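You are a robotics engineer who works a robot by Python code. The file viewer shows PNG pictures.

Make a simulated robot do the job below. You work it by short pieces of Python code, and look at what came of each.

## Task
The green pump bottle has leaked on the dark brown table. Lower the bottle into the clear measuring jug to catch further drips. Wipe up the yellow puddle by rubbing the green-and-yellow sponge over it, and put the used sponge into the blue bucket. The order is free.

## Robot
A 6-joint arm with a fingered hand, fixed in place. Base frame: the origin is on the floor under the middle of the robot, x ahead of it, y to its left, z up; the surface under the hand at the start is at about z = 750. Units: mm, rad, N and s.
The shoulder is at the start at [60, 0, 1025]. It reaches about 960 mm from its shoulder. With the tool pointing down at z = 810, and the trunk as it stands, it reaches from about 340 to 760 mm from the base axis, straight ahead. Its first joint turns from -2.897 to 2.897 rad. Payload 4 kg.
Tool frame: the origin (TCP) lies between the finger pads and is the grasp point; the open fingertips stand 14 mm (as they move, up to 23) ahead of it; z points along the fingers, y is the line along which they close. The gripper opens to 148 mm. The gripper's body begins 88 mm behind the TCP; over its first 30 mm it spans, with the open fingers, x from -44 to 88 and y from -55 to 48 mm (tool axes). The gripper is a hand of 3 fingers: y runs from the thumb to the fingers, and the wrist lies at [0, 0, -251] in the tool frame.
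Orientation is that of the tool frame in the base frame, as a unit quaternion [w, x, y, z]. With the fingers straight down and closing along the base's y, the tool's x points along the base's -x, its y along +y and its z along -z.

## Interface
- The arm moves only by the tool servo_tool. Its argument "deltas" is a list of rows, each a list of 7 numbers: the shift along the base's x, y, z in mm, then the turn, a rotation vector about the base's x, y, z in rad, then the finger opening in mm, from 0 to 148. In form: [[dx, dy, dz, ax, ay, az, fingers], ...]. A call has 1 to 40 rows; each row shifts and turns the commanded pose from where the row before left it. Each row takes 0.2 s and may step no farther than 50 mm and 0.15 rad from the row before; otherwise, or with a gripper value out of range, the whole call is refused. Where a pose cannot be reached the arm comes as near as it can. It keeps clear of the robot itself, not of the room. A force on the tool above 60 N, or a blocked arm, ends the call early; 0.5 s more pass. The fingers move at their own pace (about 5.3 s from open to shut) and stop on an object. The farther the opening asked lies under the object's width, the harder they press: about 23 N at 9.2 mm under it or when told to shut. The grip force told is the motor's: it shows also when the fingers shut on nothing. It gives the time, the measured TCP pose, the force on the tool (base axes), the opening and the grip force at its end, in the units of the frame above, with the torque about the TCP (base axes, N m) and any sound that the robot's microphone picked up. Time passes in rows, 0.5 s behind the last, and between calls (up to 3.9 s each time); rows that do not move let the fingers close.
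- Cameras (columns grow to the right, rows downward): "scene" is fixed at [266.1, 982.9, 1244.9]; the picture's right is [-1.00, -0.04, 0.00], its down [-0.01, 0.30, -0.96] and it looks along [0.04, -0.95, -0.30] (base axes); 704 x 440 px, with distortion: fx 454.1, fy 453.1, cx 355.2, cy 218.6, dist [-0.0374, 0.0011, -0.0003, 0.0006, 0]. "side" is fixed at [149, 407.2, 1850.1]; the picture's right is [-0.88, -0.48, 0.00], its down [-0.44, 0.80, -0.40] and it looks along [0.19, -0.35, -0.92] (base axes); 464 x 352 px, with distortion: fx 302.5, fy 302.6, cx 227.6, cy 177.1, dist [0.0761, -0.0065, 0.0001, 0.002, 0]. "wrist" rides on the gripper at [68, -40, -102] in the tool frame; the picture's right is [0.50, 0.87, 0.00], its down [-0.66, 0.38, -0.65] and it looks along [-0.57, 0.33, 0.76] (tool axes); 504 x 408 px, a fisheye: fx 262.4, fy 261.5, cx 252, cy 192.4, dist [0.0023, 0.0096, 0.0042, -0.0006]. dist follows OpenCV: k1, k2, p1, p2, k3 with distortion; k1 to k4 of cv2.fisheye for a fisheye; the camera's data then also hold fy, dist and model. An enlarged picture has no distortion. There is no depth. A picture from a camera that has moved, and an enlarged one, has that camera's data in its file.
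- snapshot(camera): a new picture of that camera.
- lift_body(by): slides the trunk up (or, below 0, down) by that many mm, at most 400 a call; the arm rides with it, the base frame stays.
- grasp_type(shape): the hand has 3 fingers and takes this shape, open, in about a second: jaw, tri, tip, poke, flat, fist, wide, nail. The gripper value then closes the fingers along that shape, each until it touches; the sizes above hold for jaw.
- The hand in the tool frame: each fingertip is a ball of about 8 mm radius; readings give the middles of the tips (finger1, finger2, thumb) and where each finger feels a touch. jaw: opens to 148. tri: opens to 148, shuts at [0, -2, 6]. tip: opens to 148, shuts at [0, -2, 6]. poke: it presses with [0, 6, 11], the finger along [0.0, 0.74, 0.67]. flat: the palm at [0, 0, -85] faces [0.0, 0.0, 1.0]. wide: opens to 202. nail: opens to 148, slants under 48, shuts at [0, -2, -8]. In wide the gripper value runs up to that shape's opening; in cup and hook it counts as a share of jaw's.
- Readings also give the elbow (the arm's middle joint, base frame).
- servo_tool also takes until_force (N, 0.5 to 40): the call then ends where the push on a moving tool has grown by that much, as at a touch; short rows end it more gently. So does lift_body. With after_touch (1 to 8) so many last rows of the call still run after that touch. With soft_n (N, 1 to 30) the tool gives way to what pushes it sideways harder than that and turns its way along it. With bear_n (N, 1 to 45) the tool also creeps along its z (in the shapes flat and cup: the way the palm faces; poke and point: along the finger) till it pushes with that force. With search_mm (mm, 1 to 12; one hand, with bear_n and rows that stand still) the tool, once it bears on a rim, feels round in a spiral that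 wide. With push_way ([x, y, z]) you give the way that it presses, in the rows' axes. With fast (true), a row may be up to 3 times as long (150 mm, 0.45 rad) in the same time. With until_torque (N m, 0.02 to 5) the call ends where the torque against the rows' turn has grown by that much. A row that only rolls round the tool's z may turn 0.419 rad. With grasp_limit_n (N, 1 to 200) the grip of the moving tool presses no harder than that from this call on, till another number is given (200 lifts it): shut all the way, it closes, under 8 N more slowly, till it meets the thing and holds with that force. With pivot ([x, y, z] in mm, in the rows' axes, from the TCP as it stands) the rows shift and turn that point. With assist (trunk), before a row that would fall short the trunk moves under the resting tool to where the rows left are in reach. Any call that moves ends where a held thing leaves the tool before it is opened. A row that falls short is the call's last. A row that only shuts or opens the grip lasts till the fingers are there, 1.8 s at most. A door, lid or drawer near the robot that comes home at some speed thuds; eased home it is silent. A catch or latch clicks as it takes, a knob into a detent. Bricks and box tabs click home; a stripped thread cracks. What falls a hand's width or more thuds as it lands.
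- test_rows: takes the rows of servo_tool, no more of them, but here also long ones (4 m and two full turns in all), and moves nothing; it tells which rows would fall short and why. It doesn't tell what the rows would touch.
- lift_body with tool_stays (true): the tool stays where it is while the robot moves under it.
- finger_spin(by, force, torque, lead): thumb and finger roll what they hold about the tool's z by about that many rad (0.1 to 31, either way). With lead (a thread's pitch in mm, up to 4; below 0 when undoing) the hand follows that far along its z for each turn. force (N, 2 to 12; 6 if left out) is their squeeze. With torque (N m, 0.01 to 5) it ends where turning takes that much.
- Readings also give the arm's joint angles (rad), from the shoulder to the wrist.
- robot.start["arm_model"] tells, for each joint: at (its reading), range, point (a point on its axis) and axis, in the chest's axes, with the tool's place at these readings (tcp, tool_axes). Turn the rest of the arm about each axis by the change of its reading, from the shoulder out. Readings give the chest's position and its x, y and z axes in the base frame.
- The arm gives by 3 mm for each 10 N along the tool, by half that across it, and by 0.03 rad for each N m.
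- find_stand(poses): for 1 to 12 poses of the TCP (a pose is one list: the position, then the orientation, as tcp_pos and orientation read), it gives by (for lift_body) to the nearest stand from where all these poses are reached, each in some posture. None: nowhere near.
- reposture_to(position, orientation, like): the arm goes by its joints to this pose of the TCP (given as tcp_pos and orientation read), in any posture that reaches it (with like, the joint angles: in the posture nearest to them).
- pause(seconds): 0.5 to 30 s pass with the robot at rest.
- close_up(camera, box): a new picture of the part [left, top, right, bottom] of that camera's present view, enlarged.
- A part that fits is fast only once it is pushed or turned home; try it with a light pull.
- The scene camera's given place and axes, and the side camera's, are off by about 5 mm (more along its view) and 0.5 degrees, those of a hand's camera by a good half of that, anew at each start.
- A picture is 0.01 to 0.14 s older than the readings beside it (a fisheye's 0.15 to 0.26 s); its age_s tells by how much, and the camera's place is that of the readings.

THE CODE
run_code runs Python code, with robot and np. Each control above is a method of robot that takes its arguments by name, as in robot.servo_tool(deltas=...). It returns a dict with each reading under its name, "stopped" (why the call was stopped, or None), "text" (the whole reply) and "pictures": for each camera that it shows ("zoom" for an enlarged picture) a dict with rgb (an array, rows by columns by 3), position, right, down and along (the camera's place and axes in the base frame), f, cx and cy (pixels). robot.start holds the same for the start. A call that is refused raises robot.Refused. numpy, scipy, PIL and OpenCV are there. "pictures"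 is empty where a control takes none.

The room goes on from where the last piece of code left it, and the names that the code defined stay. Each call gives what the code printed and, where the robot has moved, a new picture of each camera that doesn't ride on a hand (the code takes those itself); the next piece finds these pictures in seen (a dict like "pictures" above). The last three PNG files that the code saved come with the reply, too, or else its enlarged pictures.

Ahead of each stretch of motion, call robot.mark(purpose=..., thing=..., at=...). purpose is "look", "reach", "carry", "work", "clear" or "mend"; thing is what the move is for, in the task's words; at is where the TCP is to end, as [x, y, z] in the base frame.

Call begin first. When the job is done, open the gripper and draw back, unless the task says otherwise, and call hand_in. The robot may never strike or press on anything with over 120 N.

Request:
begin()

```text
The code runs in /workdir/runs/start0.
clock: 0.0
tcp_pos: [547.5, -82.3, 1239.1]
orientation: [0.0, 0.0, 1.0, 0.001]
force: [-0.8, 0.0, 0.0]
torque: [0.02, 0.02, 0.01]
gripper_width: 148.0
finger_force: 0.0
shape: jaw
fingertips: [[70.9, 41.4, 6.2], [-71.1, 40.9, 5.6], [0.1, -81.9, 6.0]]
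joint angles: [0.168, 0.459, 0.0, 0.801, -0.915, 2.405, -2.653]
elbow: [264.9, -30.6, 1358.9]
trunk travel left (down, up): [-456.0, 134.0]
chest position: [1.1, 0.7, 1024.5]
chest axes: [[1.0, -0.0002, -0.0005], [0.0002, 1.0, -0.0002], [0.0005, 0.0002, 1.0]]
at 0 s; pictures: scene, side
```

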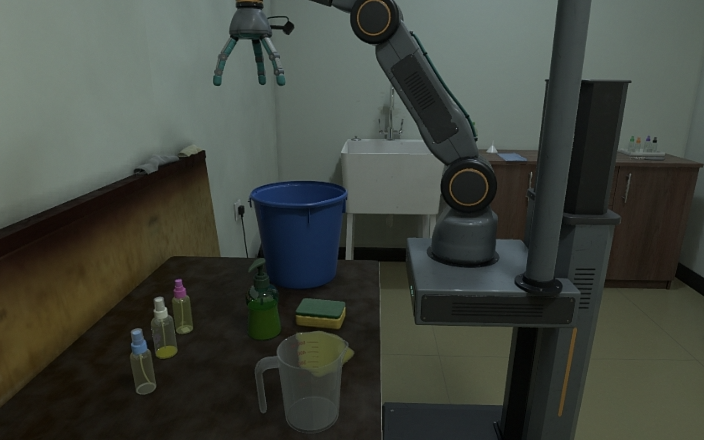

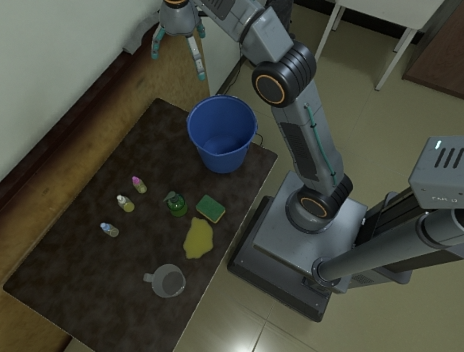

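```python
from PIL import Image
import cv2, json
print(robot.start.keys())
for k,v in robot.start.items():
    if k not in('pictures',): print(k, v)
for c,p in robot.start['pictures'].items():
    print(c,{k:v for k,v in p.items() if k!='rgb'})
def sv(p,name): Image.fromarray(p['rgb']).save(name)
z1=robot.close_up(camera='scene',box=[220,240,380,440])['pictures']['zoom']
z2=robot.close_up(camera='side',box=[130,175,245,305])['pictures']['zoom']
w0=robot.snapshot(camera='wrist')['pictures']['wrist']
for p in (z1,z2,w0): print(p['rgb'].shape,{k:v for k,v in p.items() if k!='rgb'})
sv(z1,'z1.png');sv(z2,'z2.png');sv(w0,'w0.png')
```

```text
dict_keys(['stopped', 'text', 'clock', 'tcp_pos', 'orientation', 'force', 'torque', 'gripper_width', 'finger_force', 'shape', 'fingertips', 'joint angles', 'elbow', 'trunk travel left (down, up)', 'chest position', 'chest axes', 'pictures', 'arm_model'])
stopped None
text clock: 0.0
tcp_pos: [547.5, -82.3, 1239.1]
orientation: [0.0, 0.0, 1.0, 0.001]
force: [-0.8, 0.0, 0.0]
torque: [0.02, 0.02, 0.01]
gripper_width: 148.0
finger_force: 0.0
shape: jaw
fingertips: [[70.9, 41.4, 6.2], [-71.1, 40.9, 5.6], [0.1, -81.9, 6.0]]
joint angles: [0.168, 0.459, 0.0, 0.801, -0.915, 2.405, -2.653]
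elbow: [264.9, -30.6, 1358.9]
trunk travel left (down, up): [-456.0, 134.0]
chest position: [1.1, 0.7, 1024.5]
chest axes: [[1.0, -0.0002, -0.0005], [0.0002, 1.0, -0.0002], [0.0005, 0.0002, 1.0]]
clock 0.0
tcp_pos [547.5, -82.3, 1239.1]
orientation [0.0, 0.0, 1.0, 0.001]
force [-0.8, 0.0, 0.0]
torque [0.02, 0.02, 0.01]
gripper_width 148.0
finger_force 0.0
shape jaw
fingertips [[70.9, 41.4, 6.2], [-71.1, 40.9, 5.6], [0.1, -81.9, 6.0]]
joint angles [0.168, 0.459, 0.0, 0.801, -0.915, 2.405, -2.653]
elbow [264.9, -30.6, 1358.9]
trunk travel left (down, up) [-456.0, 134.0]
chest position [1.1, 0.7, 1024.5]
chest axes [[1.0, -0.0002, -0.0005], [0.0002, 1.0, -0.0002], [0.0005, 0.0002, 1.0]]
arm_model {'at': [0.16825, 0.45972, 0.0, 0.80058, -0.91403, 2.40541, -2.65273], 'range': [[-2.86234, 2.86234], [-1.46608, 2.05949], [0.0, 0.0], [0.03491, 2.56563], [-2.86234, 2.86234], [-2.86234, 2.86234], [-3.00197, 3.00197]], 'point': [[59.6, -0.2, -165.5], [59.5, -0.2, 0.5], [110.9, -9.0, 106.0], [264.1, -35.1, 335.4], [346.4, -49.1, 401.7], [545.5, -82.9, 466.6], [545.5, -82.9, 396.6]], 'axis': [[0.0005, 0.0002, -1.0], [0.1674, 0.9859, 0.0003], [0.0, 0.0, 0.0], [0.1674, 0.9859, 0.0003], [0.9386, -0.1595, 0.306], [0.7649, 0.4066, -0.4996], [0.0006, 0.0003, -1.0]], 'slides': [False, False, False, False, False, False, False], 'tcp': [545.6, -82.9, 215.9], 'tool_axes': [[-1.0, 0.0003, -0.0006], [0.0003, 1.0, 0.0002], [0.0006, 0.0003, -1.0]]}
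scene {'position': array([ 266.1,  982.9, 1244.9]), 'right': array([-0.9991, -0.043 ,  0.    ]), 'down': array([-0.0128,  0.2961, -0.9551]), 'along': array([ 0.0411, -0.9542, -0.2964]), 'f': 454.1, 'cx': 355.2, 'cy': 218.6, 'fy': 453.1, 'dist': array([-0.0374,  0.0011, -0.0003,  0.0006,  0.    ]), 'model': 'radial', 'age_s': 0.047}
wrist {'position': array([ 479.1, -123. , 1341.2]), 'right': array([-0.4996,  0.8663,  0.0015]), 'down': array([0.6564, 0.3774, 0.6532]), 'along': array([ 0.5653,  0.3273, -0.7571]), 'f': 262.4, 'cx': 252.0, 'cy': 192.4, 'fy': 261.5, 'dist': array([ 0.0023,  0.0096,  0.0042, -0.0006]), 'model': 'fisheye', 'age_s': 0.159}
side {'position': array([ 149. ,  407.2, 1850.1]), 'right': array([-0.8753, -0.4837,  0.    ]), 'down': array([-0.4439,  0.8034, -0.3968]), 'along': array([ 0.1919, -0.3473, -0.9179]), 'f': 302.5, 'cx': 227.6, 'cy': 177.1, 'fy': 302.6, 'dist': array([ 0.0761, -0.0065,  0.0001,  0.002 ,  0.    ]), 'model': 'radial', 'age_s': 0.039}
(442, 704, 3) {'position': array([ 266.1,  982.9, 1244.9]), 'right': array([-0.9991, -0.043 ,  0.    ]), 'down': array([-0.0128,  0.2961, -0.9551]), 'along': array([ 0.0411, -0.9542, -0.2964]), 'f': 985.7, 'cx': 473.6, 'cy': -46.7, 'age_s': 0.047}
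(354, 464, 3) {'position': array([ 149. ,  407.2, 1850.1]), 'right': array([-0.8753, -0.4837,  0.    ]), 'down': array([-0.4439,  0.8034, -0.3968]), 'along': array([ 0.1919, -0.3473, -0.9179]), 'f': 835.9, 'cx': 341.9, 'cy': 5.8, 'age_s': 0.039}
(408, 504, 3) {'position': array([ 479.1, -123. , 1341.2]), 'right': array([-0.4996,  0.8663,  0.0015]), 'down': array([0.6564, 0.3774, 0.6532]), 'along': array([ 0.5653,  0.3273, -0.7571]), 'f': 262.4, 'cx': 252.0, 'cy': 192.4, 'fy': 261.5, 'dist': array([ 0.0023,  0.0096,  0.0042, -0.0006]), 'model': 'fisheye', 'age_s': 0.159}
at 0 s; pictures: z1.png, z2.png, w0.png
```

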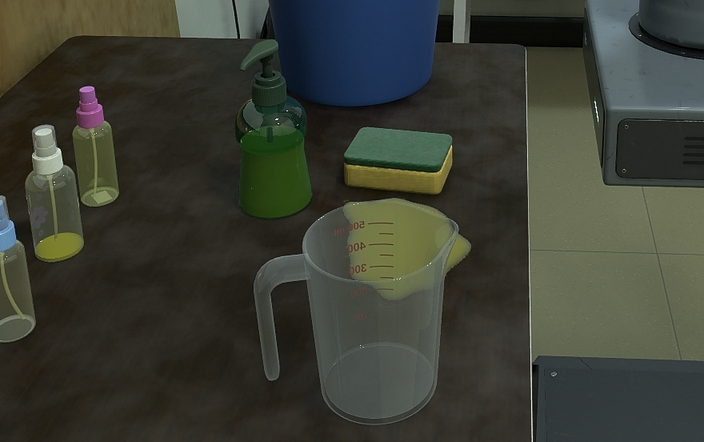

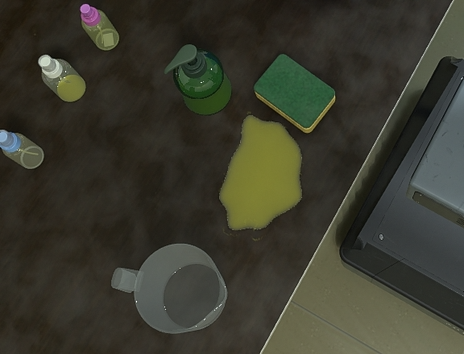

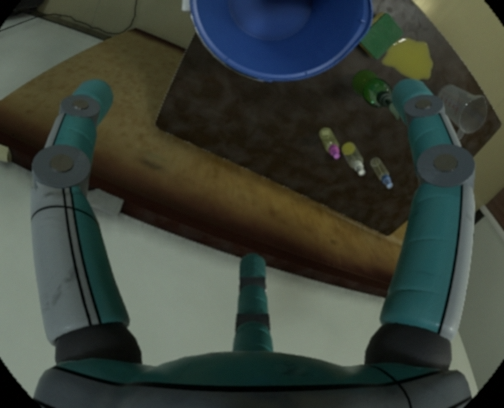

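```python
def cu(cam,box,name,scale=1):
    p=robot.close_up(camera=cam,box=box)['pictures']['zoom']
    im=Image.fromarray(p['rgb'])
    if scale!=1: im=im.resize((im.width*scale,im.height*scale),Image.BICUBIC)
    im.save(name); p['scale']=scale
    print(name,p['rgb'].shape,p['f'],p['cx'],p['cy'])
    return p
def ray(p,u,v):
    s=p.get('scale',1)
    if s!=1: u=(u+.5)/s-.5; v=(v+.5)/s-.5
    f=p['f'];fy=p.get('fy',f)
    if 'dist' in p and p.get('dist') is not None:
        K=np.array([[f,0,p['cx']],[0,fy,p['cy']],[0,0,1.]])
        pt=np.array([[[u,v]]],float)
        if p['model']=='fisheye': x,y=cv2.fisheye.undistortPoints(pt,K,np.array(p['dist'],float))[0,0]
        else: x,y=cv2.undistortPoints(pt,K,np.array(p['dist'],float))[0,0]
    else: x=(u-p['cx'])/f;y=(v-p['cy'])/fy
    d=np.array(p['along'])+x*np.array(p['right'])+y*np.array(p['down'])
    return np.array(p['position'],float),d/np.linalg.norm(d)
def onz(p,u,v,z):
    o,d=ray(p,u,v);return o+d*(z-o[2])/d[2]
def tri(*obs):
    A=np.zeros((3,3));b=np.zeros(3);R=[]
    for p,u,v in obs:
        o,d=ray(p,u,v);M=np.eye(3)-np.outer(d,d);A+=M;b+=M@o;R.append((o,M))
    x=np.linalg.solve(A,b)
    return x.round(1),[round(float(np.linalg.norm(M@(x-o))),1) for o,M in R]
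def proj(p,X):
    X=np.atleast_2d(np.array(X,float))-p['position']
    c=np.stack([X@p['right'],X@p['down'],X@p['along']],1)
    f=p['f'];fy=p.get('fy',f)
    K=np.array([[f,0,p['cx']],[0,fy,p['cy']],[0,0,1.]])
    if p.get('dist') is not None:
        if p['model']=='fisheye': uv=cv2.fisheye.projectPoints(c[None],np.zeros(3),np.zeros(3),K,np.array(p['dist'],float))[0].reshape(-1,2)
        else: uv=cv2.projectPoints(c,np.zeros(3),np.zeros(3),K,np.array(p['dist'],float))[0].reshape(-1,2)
    else: uv=np.stack([f*c[:,0]/c[:,2]+p['cx'],fy*c[:,1]/c[:,2]+p['cy']],1)
    s=p.get('scale',1)
    return (uv+.5)*s-.5
sb=cu('scene',[240,252,352,345],'sb.png',2)
db=cu('side',[158,184,234,262],'db.png',2)
sj=cu('scene',[245,322,365,438],'sj.png',2)
```

```text
sb.png (442, 704, 3) 2133.8 631.8 -157.6
db.png (354, 464, 3) 1383.5 376.0 -31.6
sj.png (442, 704, 3) 1688.9 541.1 -386.3
at 0 s; pictures: sb.png, db.png, sj.png
```

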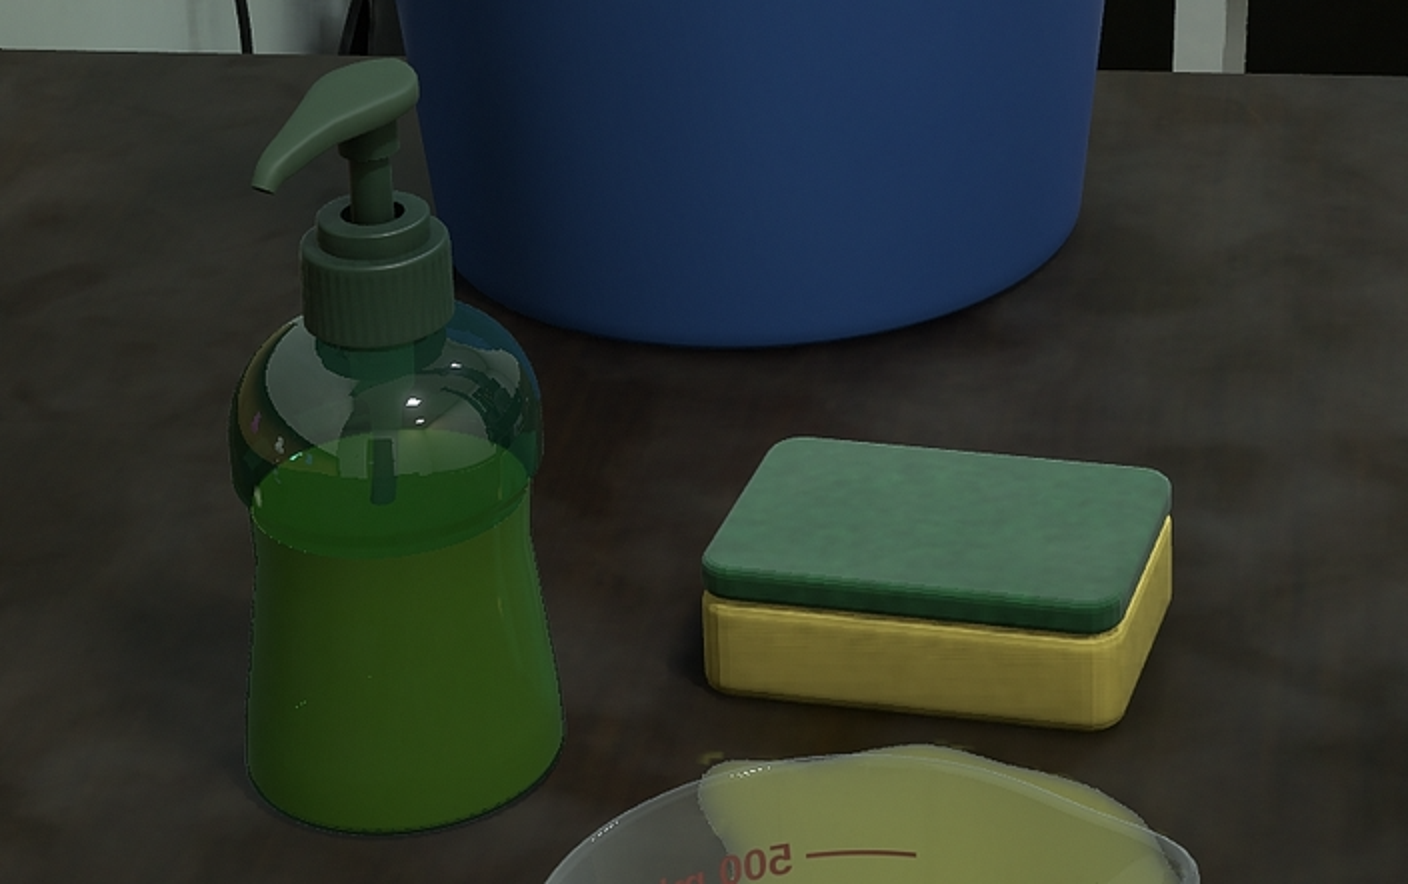

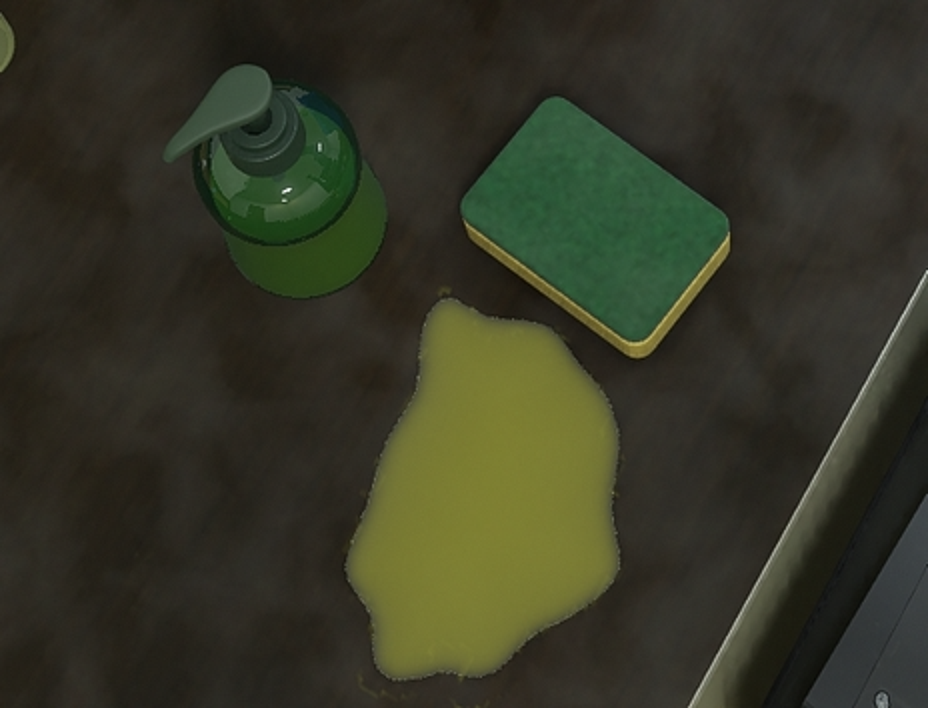

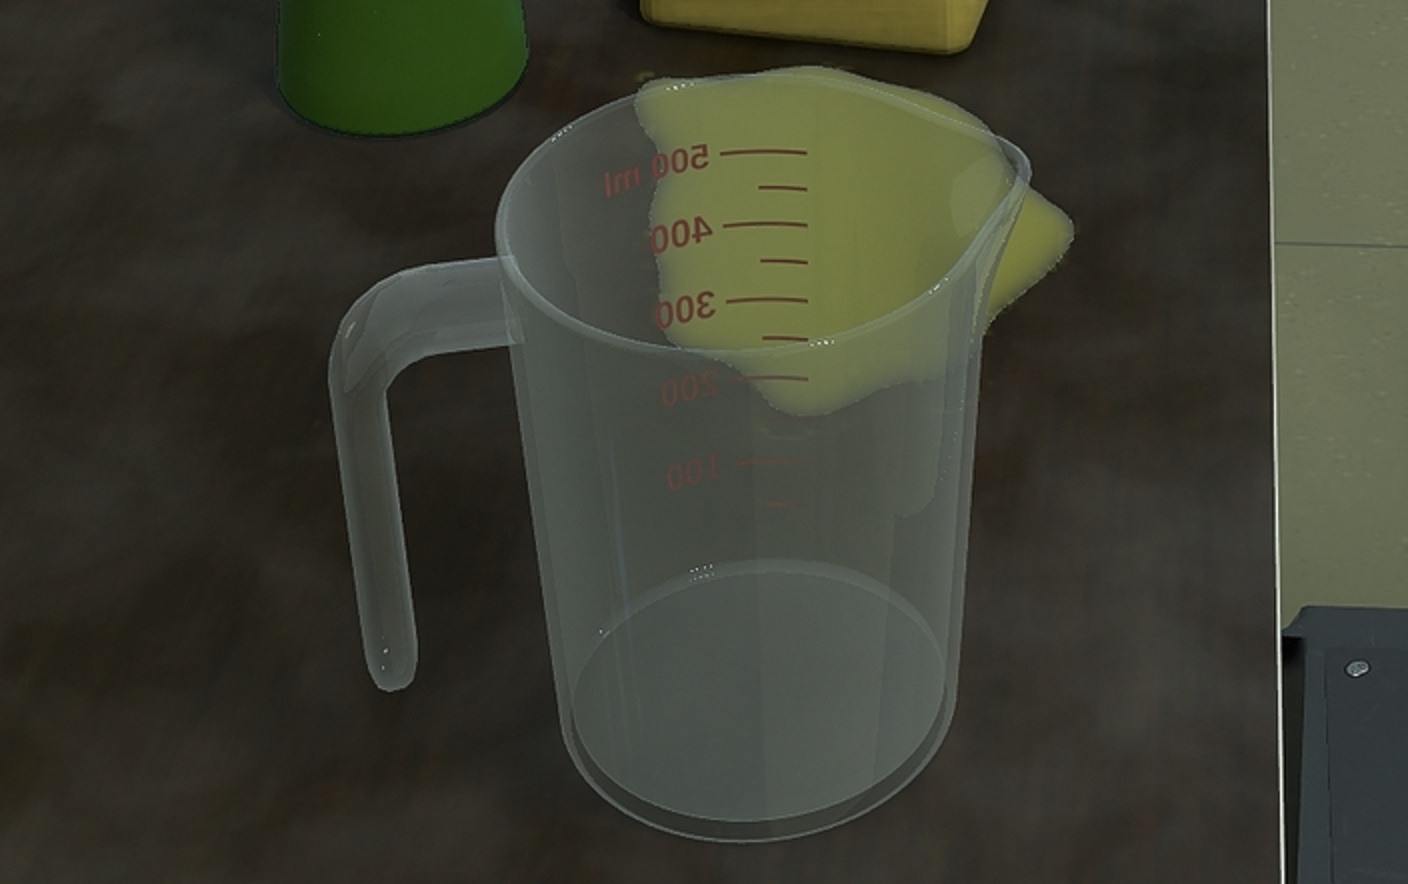

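```python
dj=cu('side',[135,255,200,305],'dj.png',2)
dk=cu('side',[175,85,280,185],'dk.png',2)
sk=cu('scene',[230,170,370,300],'sk.png',2)
print('nozzle',tri((sb,262,188),(db,168,158)))
print('puddle tip',tri((sb,710,759),(db,445,290)))
print('puddle',tri((sj,1074,232),(db,619,575)))
```

```text
dj.png (354, 464, 3) 2180.5 661.1 -555.0
dk.png (354, 464, 3) 1079.4 232.5 326.2
sk.png (442, 704, 3) 1533.4 539.3 164.9
nozzle (array([491.6, 227.1, 904.4]), [2.5, 2.5])
puddle tip (array([414.5, 191.8, 758.5]), [3.3, 3.3])
puddle (array([295.6, 256.7, 757.7]), [3.9, 3.9])
at 0 s; pictures: dj.png, dk.png, sk.png
```

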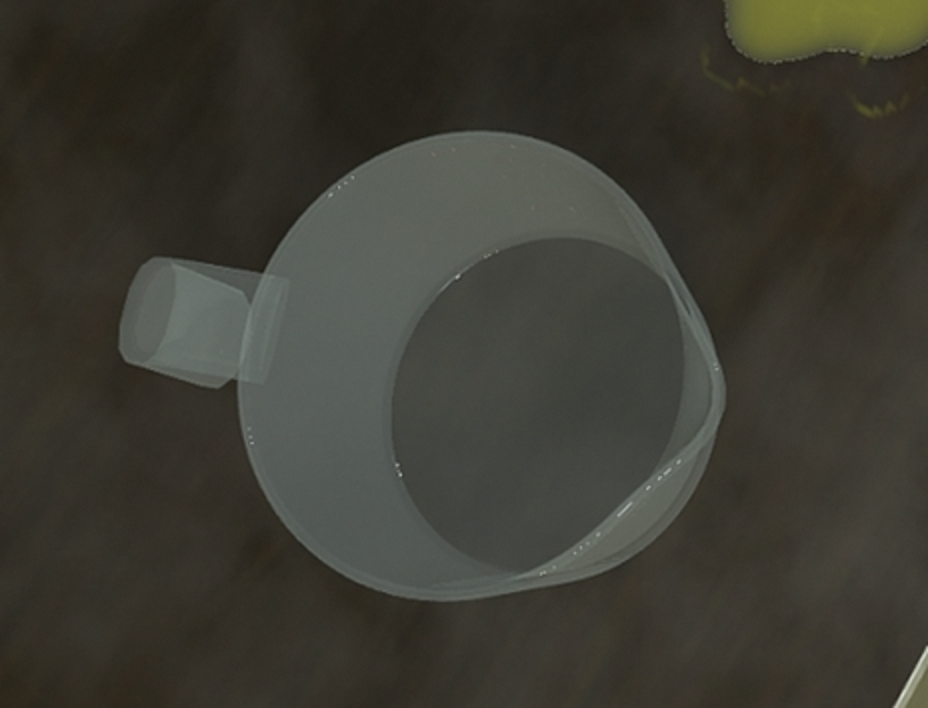

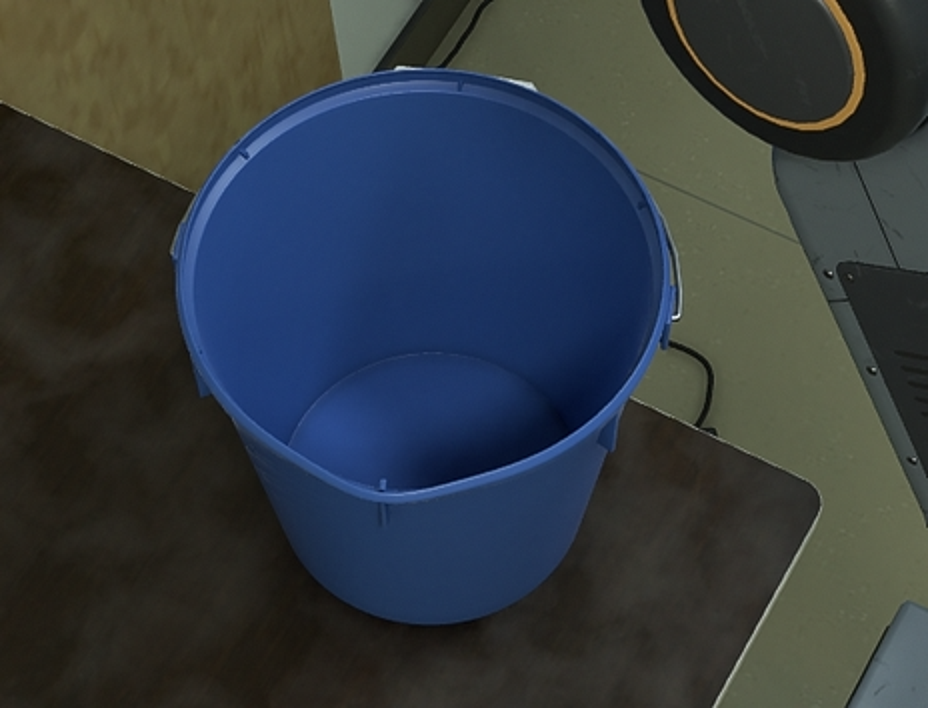

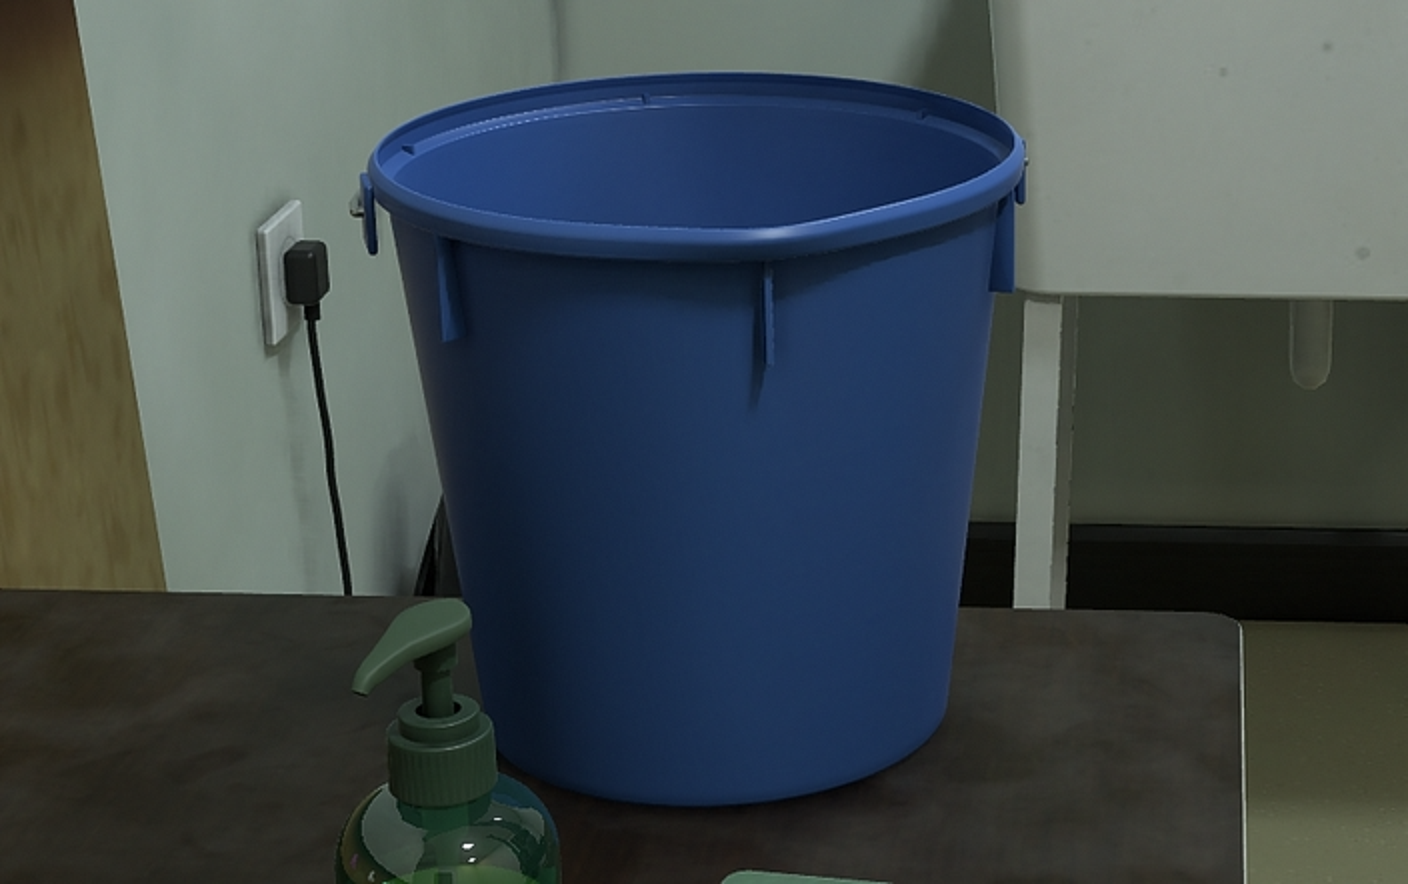

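```python
sh=cu('scene',[200,10,310,95],'sh.png',2)
dh=cu('side',[140,15,220,90],'dh.png',2)
wz=cu('wrist',[340,10,440,115],'wz.png',2)
print({k:v for k,v in wz.items() if k!='rgb'})
from scipy.spatial.transform import Rotation as Rot
def Rq(q): return Rot.from_quat([q[1],q[2],q[3],q[0]])
st=robot.start
tips0=Rq(st['orientation']).apply(st['fingertips'])+st['tcp_pos']
print(tips0, proj(sh,tips0),proj(dh,tips0),proj(w0,tips0))
```

```text
sh.png (442, 704, 3) 2294.2 863.9 1069.4
dh.png (354, 464, 3) 1475.3 462.0 774.4
wz.png (504, 504, 3) 685.3 -241.8 721.2
{'position': array([ 479.1, -123. , 1341.2]), 'right': array([-0.4996,  0.8663,  0.0015]), 'down': array([0.6564, 0.3774, 0.6532]), 'along': array([ 0.5653,  0.3273, -0.7571]), 'f': 685.3, 'cx': -241.8, 'cy': 721.2, 'age_s': 0.159, 'scale': 2}
[[ 476.6         -40.88768281 1232.98281232]
 [ 618.6         -41.38888181 1233.58181112]
 [ 547.4        -164.18783621 1232.93621216]] [[956.8832919  773.30496548]
 [307.64582309 770.02640817]
 [770.13740589 767.20804506]] [[661.33769918 569.91362214]
 [219.17909146 370.90618995]
 [670.8198256  178.09324509]] [[402.59676406 106.49361271]
 [253.15512955 263.41562173]
 [104.94059804 105.61818508]]
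at 0 s; pictures: sh.png, dh.png, wz.png
```

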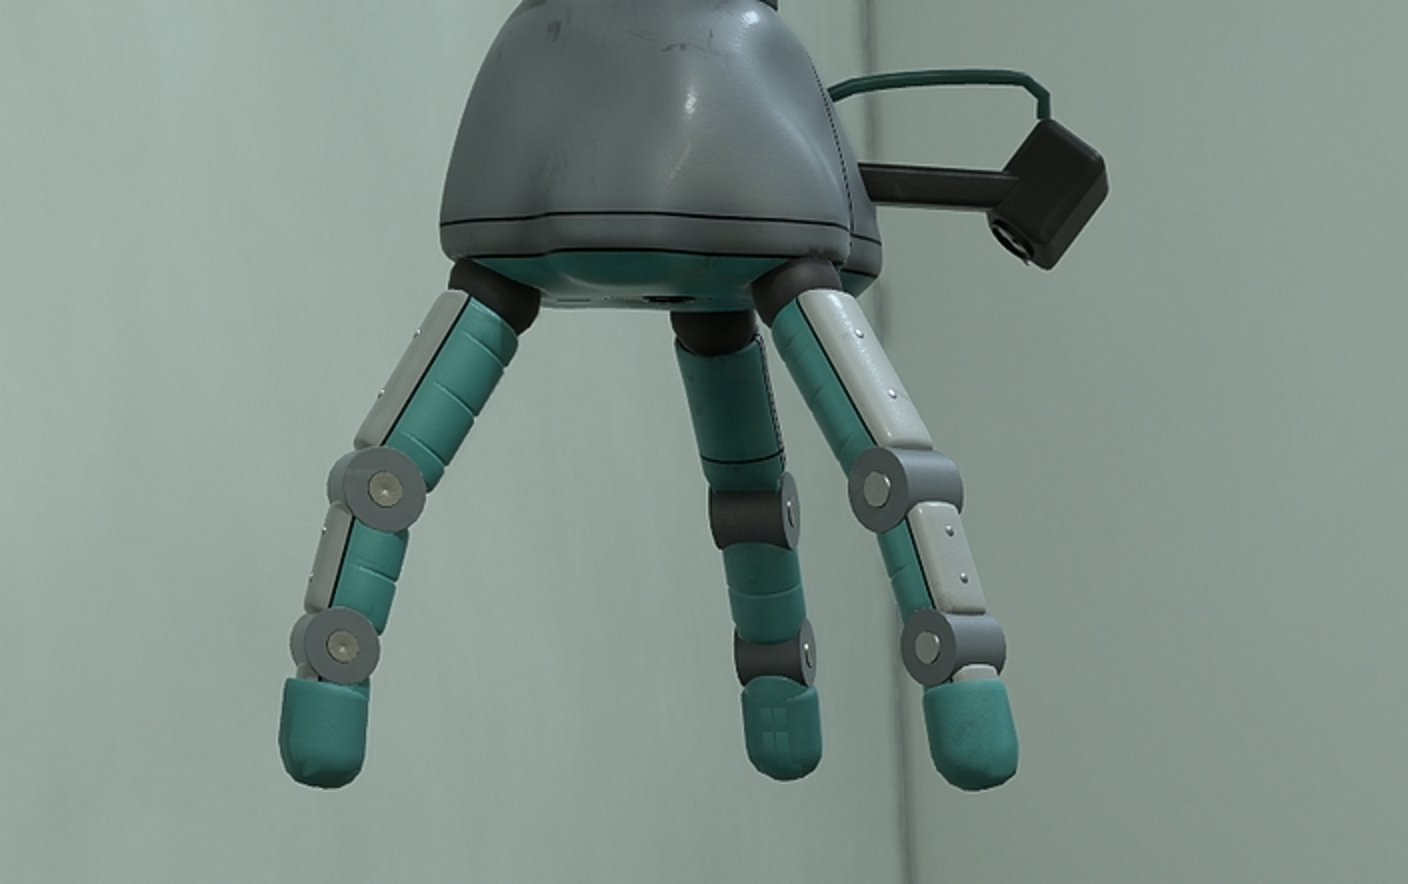

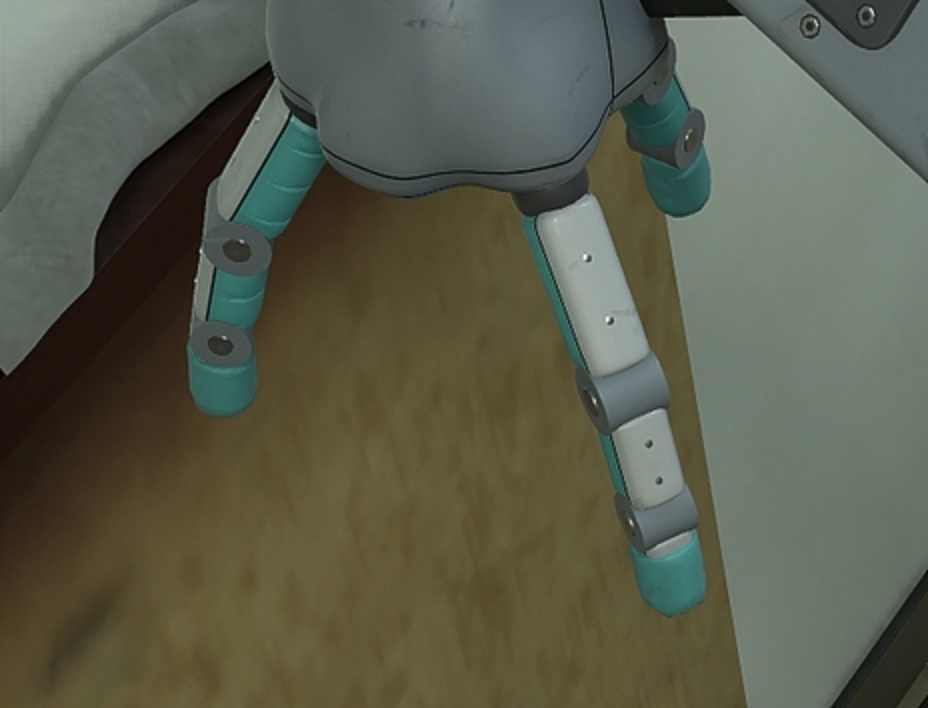

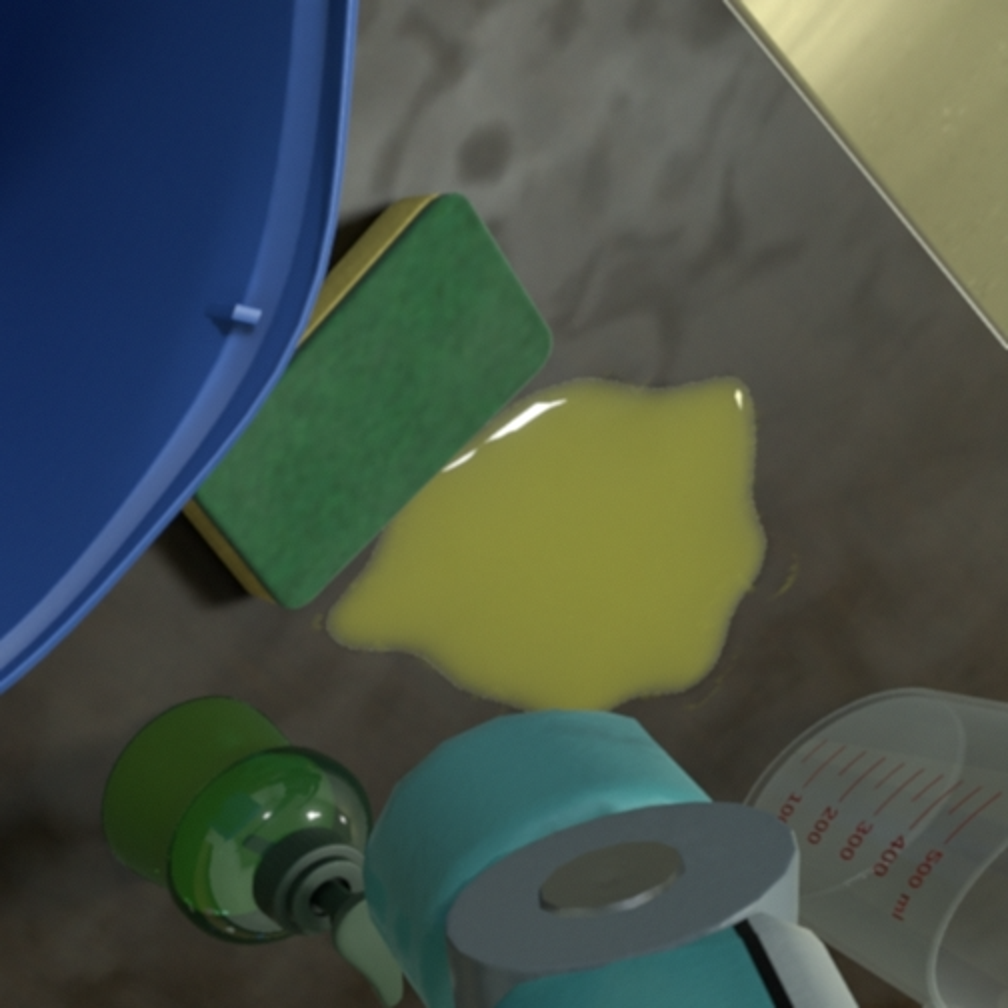

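```python
from scipy.optimize import least_squares
for p in (sb,sj,sk,sh,z1): p['cam']='scene'
for p in (db,dj,dk,dh,z2): p['cam']='side'
for p in (wz,w0): p['cam']='wrist'
CAL={'scene':np.zeros(6),'side':np.zeros(6),'wrist':np.zeros(6)}
def C(p,cal=None):
    c=(cal or CAL)[p['cam']]
    M=np.stack([p['right'],p['down'],p['along']],1)
    M2=M@Rot.from_rotvec(c[3:]).as_matrix()
    q=dict(p);q['position']=p['position']+M@c[:3];q['right'],q['down'],q['along']=M2.T
    return q
known=[(sh,tips0[0],(974,751),1.0),(sh,tips0[1],(322,749),1.0),(sh,tips0[2],(784,745),1.0),
       (dh,tips0[0],(671,584),1.0),(dh,tips0[1],(222,386),1.0),(dh,tips0[2],(680,188),1.0)]
ties={'nozzle':([(sb,262,188),(db,168,158),(wz,393,1003)],1.0,False),
 'drop':([(sb,710,759),(db,445,290),(wz,319,624)],0.6,True),
 'drop2':([(sj,866,401),(dj,875,110),(wz,793,576)][1:],0.8,True),
 'pc':([(sj,1074,232),(db,615,582),(wz,742,379)],1.5,True),
 'hole':([(sb,373,212),(db,257,121),(wz,330,897)],0.7,False),
 'rib':([(dk,383,482),(wz,257,316)],1.0,False),
 'rib2':([(dk,243,153),(sk,407,148)],1.5,False),
 'rib3':([(dk,461,86),(sk,645,98)],1.5,False),
 'rib4':([(dk,643,205),(sk,923,114)],1.5,False),
 'l500':([(sj,807,153),(wz,995,797)],0.7,False),
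 'l500b':([(sj,721,153),(wz,948,843)],0.7,False),
 'l300':([(sj,807,300),(wz,903,763)],0.7,False)}
ZT_PRIOR=[750,5]
def BA():
    names=list(ties);X0=[tri(*ties[n][0])[0] for n in names]
    def dist(p,X,u,v):
        o,d=ray(p,u,v);e=(X-o)-d*((X-o)@d);return e
    def res(x):
        cal={'scene':x[0:6],'side':x[6:12],'wrist':x[12:18]};zt=x[18];r=[]
        for k,s in (('scene',1),('side',1),('wrist',.55)):
            r+=list(cal[k]/(s*np.array([3,3,6,.005,.005,.005])))
        r.append((zt-ZT_PRIOR[0])/ZT_PRIOR[1])
        for p,X,uv,s in known: r+=list(dist(C(p,cal),X,*uv)/s)
        for i,n in enumerate(names):
            X=x[19+3*i:22+3*i];obs,s,tb=ties[n]
            for p,u,v in obs: r+=list(dist(C(p,cal),X,u,v)/s)
            if tb:r.append((X[2]-zt)/.5)
        return np.array(r)
    x0=np.concatenate([np.zeros(18),[750],np.ravel(X0)])
    s=least_squares(res,x0,x_scale=np.r_[np.tile([1,1,1,.001,.001,.001],3),np.ones(len(x0)-18)],diff_step=None)
    x=s.x
    for i,k in enumerate(('scene','side','wrist')): CAL[k]=x[6*i:6*i+6];print(k,CAL[k].round(4))
    print('zt',x[18],'cost',s.cost)
    for n in names: print(n,tri(*[(C(p),u,v) for p,u,v in ties[n][0]]))
    return x[18]
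zt=BA()
```

```text
scene [-7.8600e-01  1.2501e+00 -4.0800e-02 -2.5000e-03 -1.2000e-03 -3.9000e-03]
side [ 3.4350e-01 -2.4566e+00  3.4902e+00  2.3000e-03 -4.3000e-03  2.0000e-03]
wrist [-1.2380e-01  1.9900e-02  2.6538e+00  3.0000e-04 -1.2000e-03  0.0000e+00]
zt 752.4034231383483 cost 8.627911475567425
nozzle (array([497.1, 223.2, 898.9]), [0.3, 0.4, 0.3])
drop (array([419.7, 188.2, 752.5]), [0.3, 0.6, 0.5])
drop2 (array([323.6, 326.2, 753. ]), [0.5, 0.5])
pc (array([299.7, 254.8, 751.7]), [1.2, 1.6, 1.3])
hole (array([484.1, 190.5, 878.6]), [0.4, 0.5, 0.3])
rib (array([412.1,  15.4, 972. ]), [0.7, 0.7])
rib2 (array([ 566.1, -112.8,  966.9]), [0.3, 0.3])
rib3 (array([ 492.2, -200.8,  966.4]), [0.5, 0.5])
rib4 (array([ 379.4, -181. ,  966.2]), [0.4, 0.4])
l500 (array([350.9, 374.8, 850.7]), [0.4, 0.4])
l500b (array([367.6, 376.6, 851.4]), [0.5, 0.5])
l300 (array([351.7, 372. , 813.2]), [0.2, 0.2])
at 0 s; pictures: none, as the robot has not moved
```

```python
def circ(obs,z0,fixz=False):
    def res(x):
        z=z0 if fixz else x[3]
        return [np.hypot(*(onz(C(p),u,v,z)[:2]-x[:2]))-x[2] for p,pts in obs for u,v in pts]
    P=np.array([onz(C(p),u,v,z0) for p,pts in obs for u,v in pts])
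    s=least_squares(res,[*P.mean(0)[:2],30,z0]);return s.x.round(1),np.abs(s.fun).max().round(1)
print('bottle base',circ([(sb,[(247,772),(280,814),(350,836),(400,837),(470,825),(540,786),(566,738)]),(db,[(228,250),(260,287),(303,298),(350,283),(378,250),(387,213)])],753))
print('collar top ring',circ([(sb,[(317,217),(373,238),(432,212),(400,194),(340,199)])],878.6,True))
print('jug rim',circ([(sj,[(496,228),(520,166),(580,119),(680,84),(520,288),(600,339),(700,360),(800,356)]),(dj,[(238,385),(262,275),(330,187),(400,144),(480,131),(560,149),(260,480),(330,566),(430,601)])],880))
print('jug base',circ([(sj,[(565,738),(600,795),(670,832),(745,843),(830,829),(910,787),(955,715)])],753,True))
print('jug inner bottom',circ([(sj,[(572,705),(620,785),(750,821),(880,785),(946,685),(880,596),(770,571),(650,601)]),(dj,[(392,410),(420,320),(490,257),(570,238),(640,256),(410,500),(470,560)])],757))
print('bucket rim',circ([(sk,[(368,172),(420,118),(560,81),(720,71),(900,84),(1000,115),(1024,150)]),(dk,[(176,280),(210,177),(300,97),(420,68),(560,104),(645,190),(672,290),(645,375)])],980))
print('bucket base',circ([(sk,[(520,770),(600,797),(700,806),(800,797),(900,762),(945,715)]),(dk,[(305,567),(360,612),(425,625),(500,605),(560,548)])],753))
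# heights along bottle axis
bx=np.array([484.1,190.5])
def hz(p,u,v,rfront):
    o,d=ray(C(p),u,v);D=np.linalg.norm(bx-o[:2])-rfront;return (o+d*D/np.linalg.norm(d[:2])).round(1)
print('collar bottom front',hz(sb,378,347,15),'collar top front',hz(sb,376,268,15),'head top',hz(sb,375,75,0),'head socket bottom',hz(sb,370,162,6),'shoulder edge',hz(sb,385,558,31))
for a,b in (((302,280),(454,275)),((229,440),(543,430)),((255,570),(533,550))):
    print('w',np.linalg.norm(hz(sb,*a,0)-hz(sb,*b,0)),hz(sb,*a,0),hz(sb,*b,0))
# sponge top corners (virtual sharp corners)
print(tri((C(sb),783,435),(C(db),553,90)),tri((C(sb),1180,471),(C(db),736,219),(C(wz),457,184)),tri((C(sb),1117,607),(C(db),641,346),(C(wz),558,346)),tri((C(sb),695,566),(C(db),456,209),(C(wz),294,616)))
for u,v in((553,90),(736,219),(641,346),(456,209)): print(onz(C(db),u,v,784))
```

```text
bottle base (array([484.7, 190.2,  33.2, 753.2]), np.float64(0.9))
collar top ring (array([484. , 191.2,  11.4, 878.6]), np.float64(0.4))
jug rim (array([355.8, 421.8,  47.8, 868.7]), np.float64(0.6))
jug base (array([356.2, 419.6,  40.2, 753. ]), np.float64(0.3))
jug inner bottom (array([356.4, 421.8,  37.1, 755.9]), np.float64(1.6))
bucket rim (array([452. , -91.2, 118. , 975.9]), np.float64(2.7))
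bucket base (array([453.1, -90.6,  85.7, 752.9]), np.float64(2.3))
collar bottom front [481.  205.2 855.8] collar top front [480.4 205.  873.4] head top [482.2 190.  909.1] head socket bottom [482.6 196.3 892.7] shoulder edge [478.  221.  816.7]
w 30.65077486785611 [498.8 194.7 865.3] [469.3 186.6 863.4]
w 64.05630335884203 [514.9 199.6 831.1] [453.3 182.7 826.3]
w 57.26656965455499 [511.8 198.6 800.6] [456.6 183.5 798.5]
(array([417. , 100.1, 783.6]), [0.4, 0.4]) (array([324.6, 112.6, 783.4]), [0.7, 0.4, 0.6]) (array([333. , 175.1, 783. ]), [0.8, 1.0, 0.6]) (array([425.9, 162.7, 783.7]), [0.4, 0.4, 0.2])
[417.22114373 100.25927988 784.        ]
[324.75501044 112.34704138 784.        ]
[332.17951405 176.08582146 784.        ]
[425.4946061  163.00096421 784.        ]
at 0 s; pictures: none, as the robot has not moved
```

```python
AM=robot.start['arm_model']
def FK(q,chest=np.array([1.1,.7,1024.5])):
    R=np.eye(3);t=np.zeros(3);pts=[]
    for i in range(7):
        a=np.array(AM['axis'][i]);p=np.array(AM['point'][i]);pts.append(R@p+t+chest)
        if np.linalg.norm(a)<.5: continue
        Ri=Rot.from_rotvec(a/np.linalg.norm(a)*(q[i]-AM['at'][i])).as_matrix()
        t=t+R@(p-Ri@p);R=R@Ri
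    return R@np.array(AM['tcp'])+t+chest,R@np.array(AM['tool_axes']).T,np.array(pts)
R0=Rot.from_quat([0,1,0,0])
def Rpsi(d): return Rot.from_euler('z',d,degrees=True)*R0
def IK(pos,R,q0):
    def res(q):
        p,M,_=FK(q);return np.r_[(p-pos)/300,(Rot.from_matrix(M)*R.inv()).as_rotvec(),1e-4*(q-q0)]
    s=least_squares(res,np.array(q0,float));return s.x,s.cost
def follow(wps,q,p,psi):
    for P,ps in wps:
        for s in np.linspace(0,1,8)[1:]:
            q,c=IK(np.array(p)+(np.array(P)-p)*s,Rpsi(psi+(ps-psi)*s),q)
        p,psi=np.array(P),ps
        print(P,ps,q.round(2),round(c,6),'elbow',FK(q)[2][3].round())
    return q
q0=np.array(st['joint angles'])
follow([([484,191,1000],-21.5),([484,191,870],-21.5),([484,191,1010],-21.5),([356,421,1010],-21.5),([356,421,874],-21.5),([375,138,778],-97.7),([375,138,778],82.3),([310,200,778],0),([310,310,778],0),([452,-91,1030],0),([452,-91,790],0)],q0,np.array(st['tcp_pos']),0)
S0=dict(st['pictures']['scene'],cam='scene');D0=dict(st['pictures']['side'],cam='side')
print('chest corner',tri((C(S0),414,291),(C(D0),254,242)))
print('table edge',onz(C(db),690,705,753),onz(C(db),927,268,753))
# puddle mask
def topview(p,z=753,x=(240,480),y=(120,400),s=3):
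    X,Y=np.meshgrid(np.arange(x[0],x[1],1/s),np.arange(y[1],y[0],-1/s))
    q=C(p);q['scale']=1
    uv=proj(q,np.c_[X.ravel(),Y.ravel(),np.full(X.size,z)]).reshape(*X.shape,2).astype(np.float32)
    im=cv2.remap(p['rgb'],uv[...,0],uv[...,1],cv2.INTER_CUBIC);raw=im.copy()
    for gx in range(x[0],x[1],20):
        cv2.line(im,((gx-x[0])*s,0),((gx-x[0])*s,8),(255,255,255),1);cv2.putText(im,str(gx),((gx-x[0])*s,20),0,.35,(255,255,255))
    for gy in range(y[0],y[1],20):
        cv2.line(im,(0,(y[1]-gy)*s),(8,(y[1]-gy)*s),(255,255,255),1);cv2.putText(im,str(gy),(10,(y[1]-gy)*s),0,.35,(255,255,255))
    return im,raw,X,Y
dp0=cu('side',[170,205,230,275],'dp0.png');dp0['cam']='side'
im,raw,X,Y=topview(dp0);Image.fromarray(im).save('top.png')
```

```text
[484, 191, 1000] -21.5 [-0.42  0.37  0.    1.74 -0.34  1.22 -1.11] 0.0 elbow [ 222.   73. 1377.]
[484, 191, 870] -21.5 [-0.42  0.55  0.    1.9  -0.21  0.79 -0.98] 0.0 elbow [ 278.   98. 1339.]
[484, 191, 1010] -21.5 [-0.42  0.36  0.    1.72 -0.35  1.25 -1.12] 0.0 elbow [ 219.   72. 1379.]
[356, 421, 1010] -21.5 [-0.96  0.48  0.    1.52 -0.38  1.35 -0.62] 0.0 elbow [ 184.  176. 1356.]
[356, 421, 874] -21.5 [-0.96  0.64  0.    1.7  -0.24  0.93 -0.48] 0.0 elbow [ 213.  217. 1316.]
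[375, 138, 778] -97.7 [-0.41  0.59  0.    2.37 -0.05  0.21  0.49] 0.0 elbow [ 290.  101. 1329.]
[375, 138, 778] 82.3 [-0.41  0.59  0.    2.37 -0.05  0.21 -2.65] 0.0 elbow [ 290.  101. 1329.]
[310, 200, 778] 0 [-0.68  0.57  0.    2.45 -0.03  0.14 -0.93] 0.0 elbow [ 252.  153. 1334.]
[310, 310, 778] 0 [-0.89  0.65  0.    2.18 -0.09  0.36 -0.77] 0.0 elbow [ 228.  209. 1315.]
[452, -91, 1030] 0 [ 0.23  0.19  0.    1.9  -0.34  1.24 -2.14] 0.0 elbow [ 170.  -25. 1403.]
[452, -91, 790] 0 [ 0.23  0.63  0.    2.17 -0.1   0.4  -1.9 ] 0.0 elbow [ 314.  -59. 1321.]
chest corner (array([182.4, 186.3, 848.6]), [5.7, 5.7])
table edge [250.46367313 283.24160505 753.        ] [251.02526083  84.42497281 753.        ]
dp0.png (354, 464, 3) 1547.7 372.9 -142.5
at 0 s; pictures: dp0.png, top.png
```

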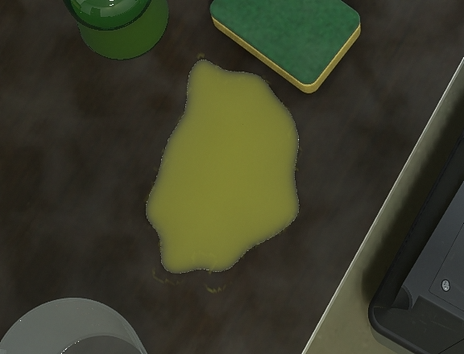

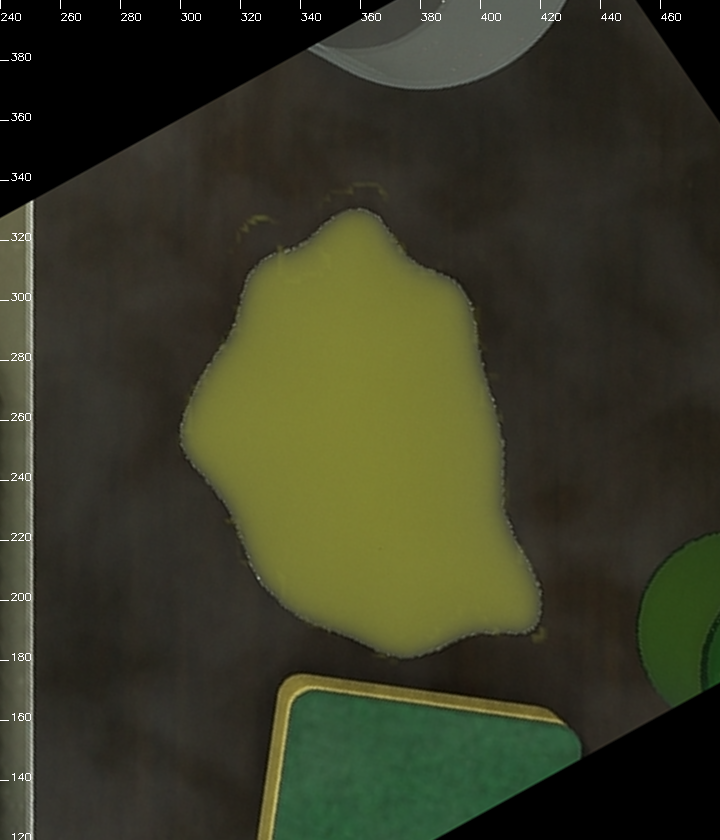

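```python
last=dict(st)
def psi_of(r):
    y=Rq(r['orientation']).apply([0,1,0]);return np.degrees(np.arctan2(y[1],y[0]))-90
def dense(pts,rad=40):
    pts=[np.array(p,float) for p in pts];out=[pts[0]]
    for i in range(1,len(pts)-1):
        a,b,c=pts[i-1:i+2];la,lc=np.linalg.norm(a-b),np.linalg.norm(c-b)
        rr=rad[i-1] if np.ndim(rad) else rad
        ra=min(rr,la*(1 if i==1 else .5));rc=min(rr,lc*(1 if i==len(pts)-2 else .5))
        A=b+(a-b)/la*ra;Cc=b+(c-b)/lc*rc
        out+=[(1-t)**2*A+2*t*(1-t)*b+t*t*Cc for t in np.linspace(0,1,20)]
    out.append(pts[-1]);return np.array(out)
def plan(wps,psi=None,g=None,g0=None,step=35,rad=40,turn=(0,1),acc=3,start=None):
    r=start or last
    P=dense([r['tcp_pos']]+list(wps),rad);s=np.r_[0,np.cumsum(np.linalg.norm(np.diff(P,axis=0),axis=1))]
    rv=np.zeros(3) if psi is None else (Rpsi(psi)*Rq(r['orientation']).inv()).as_rotvec()
    n=2
    while True:
        w=np.minimum(1,np.minimum(np.arange(1,n+1),np.arange(n,0,-1))/acc);u=np.r_[0,np.cumsum(w)]/w.sum()
        a=np.clip((u-turn[0])/(turn[1]-turn[0]),0,1)
        if np.diff(u).max()*s[-1]<=step and np.diff(a).max()*np.linalg.norm(rv)<=.14:break
        n+=1
    Q=np.stack([np.interp(u*s[-1],s,P[:,k]) for k in range(3)],1)
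    G=np.full(n,g) if g0 is None else np.linspace(g0,g,n+1)[1:]
    return np.c_[np.diff(Q,axis=0),np.diff(a)[:,None]*rv,G].round(4).tolist()
def go(rows,**k):
    global last
    last=robot.servo_tool(deltas=rows,**k);print(last['text']);print('stopped:',last['stopped'],'psi',round(psi_of(last),1));return last
B=np.array([484.3,190.7])
rows=plan([[*B,1090],[*B,948]],psi=-21.5,g=70,rad=130,step=40,turn=(0,.85))
t=robot.test_rows(deltas=rows);print(len(rows),t['text'])
```

```text
13 every row is in reach
fingertips at the last pose, as now bent (base frame): [[432.0, 255.0, 943.0], [564.0, 202.0, 943.0], [453.0, 114.0, 943.0]]
at 0 s; pictures: scene, side
```

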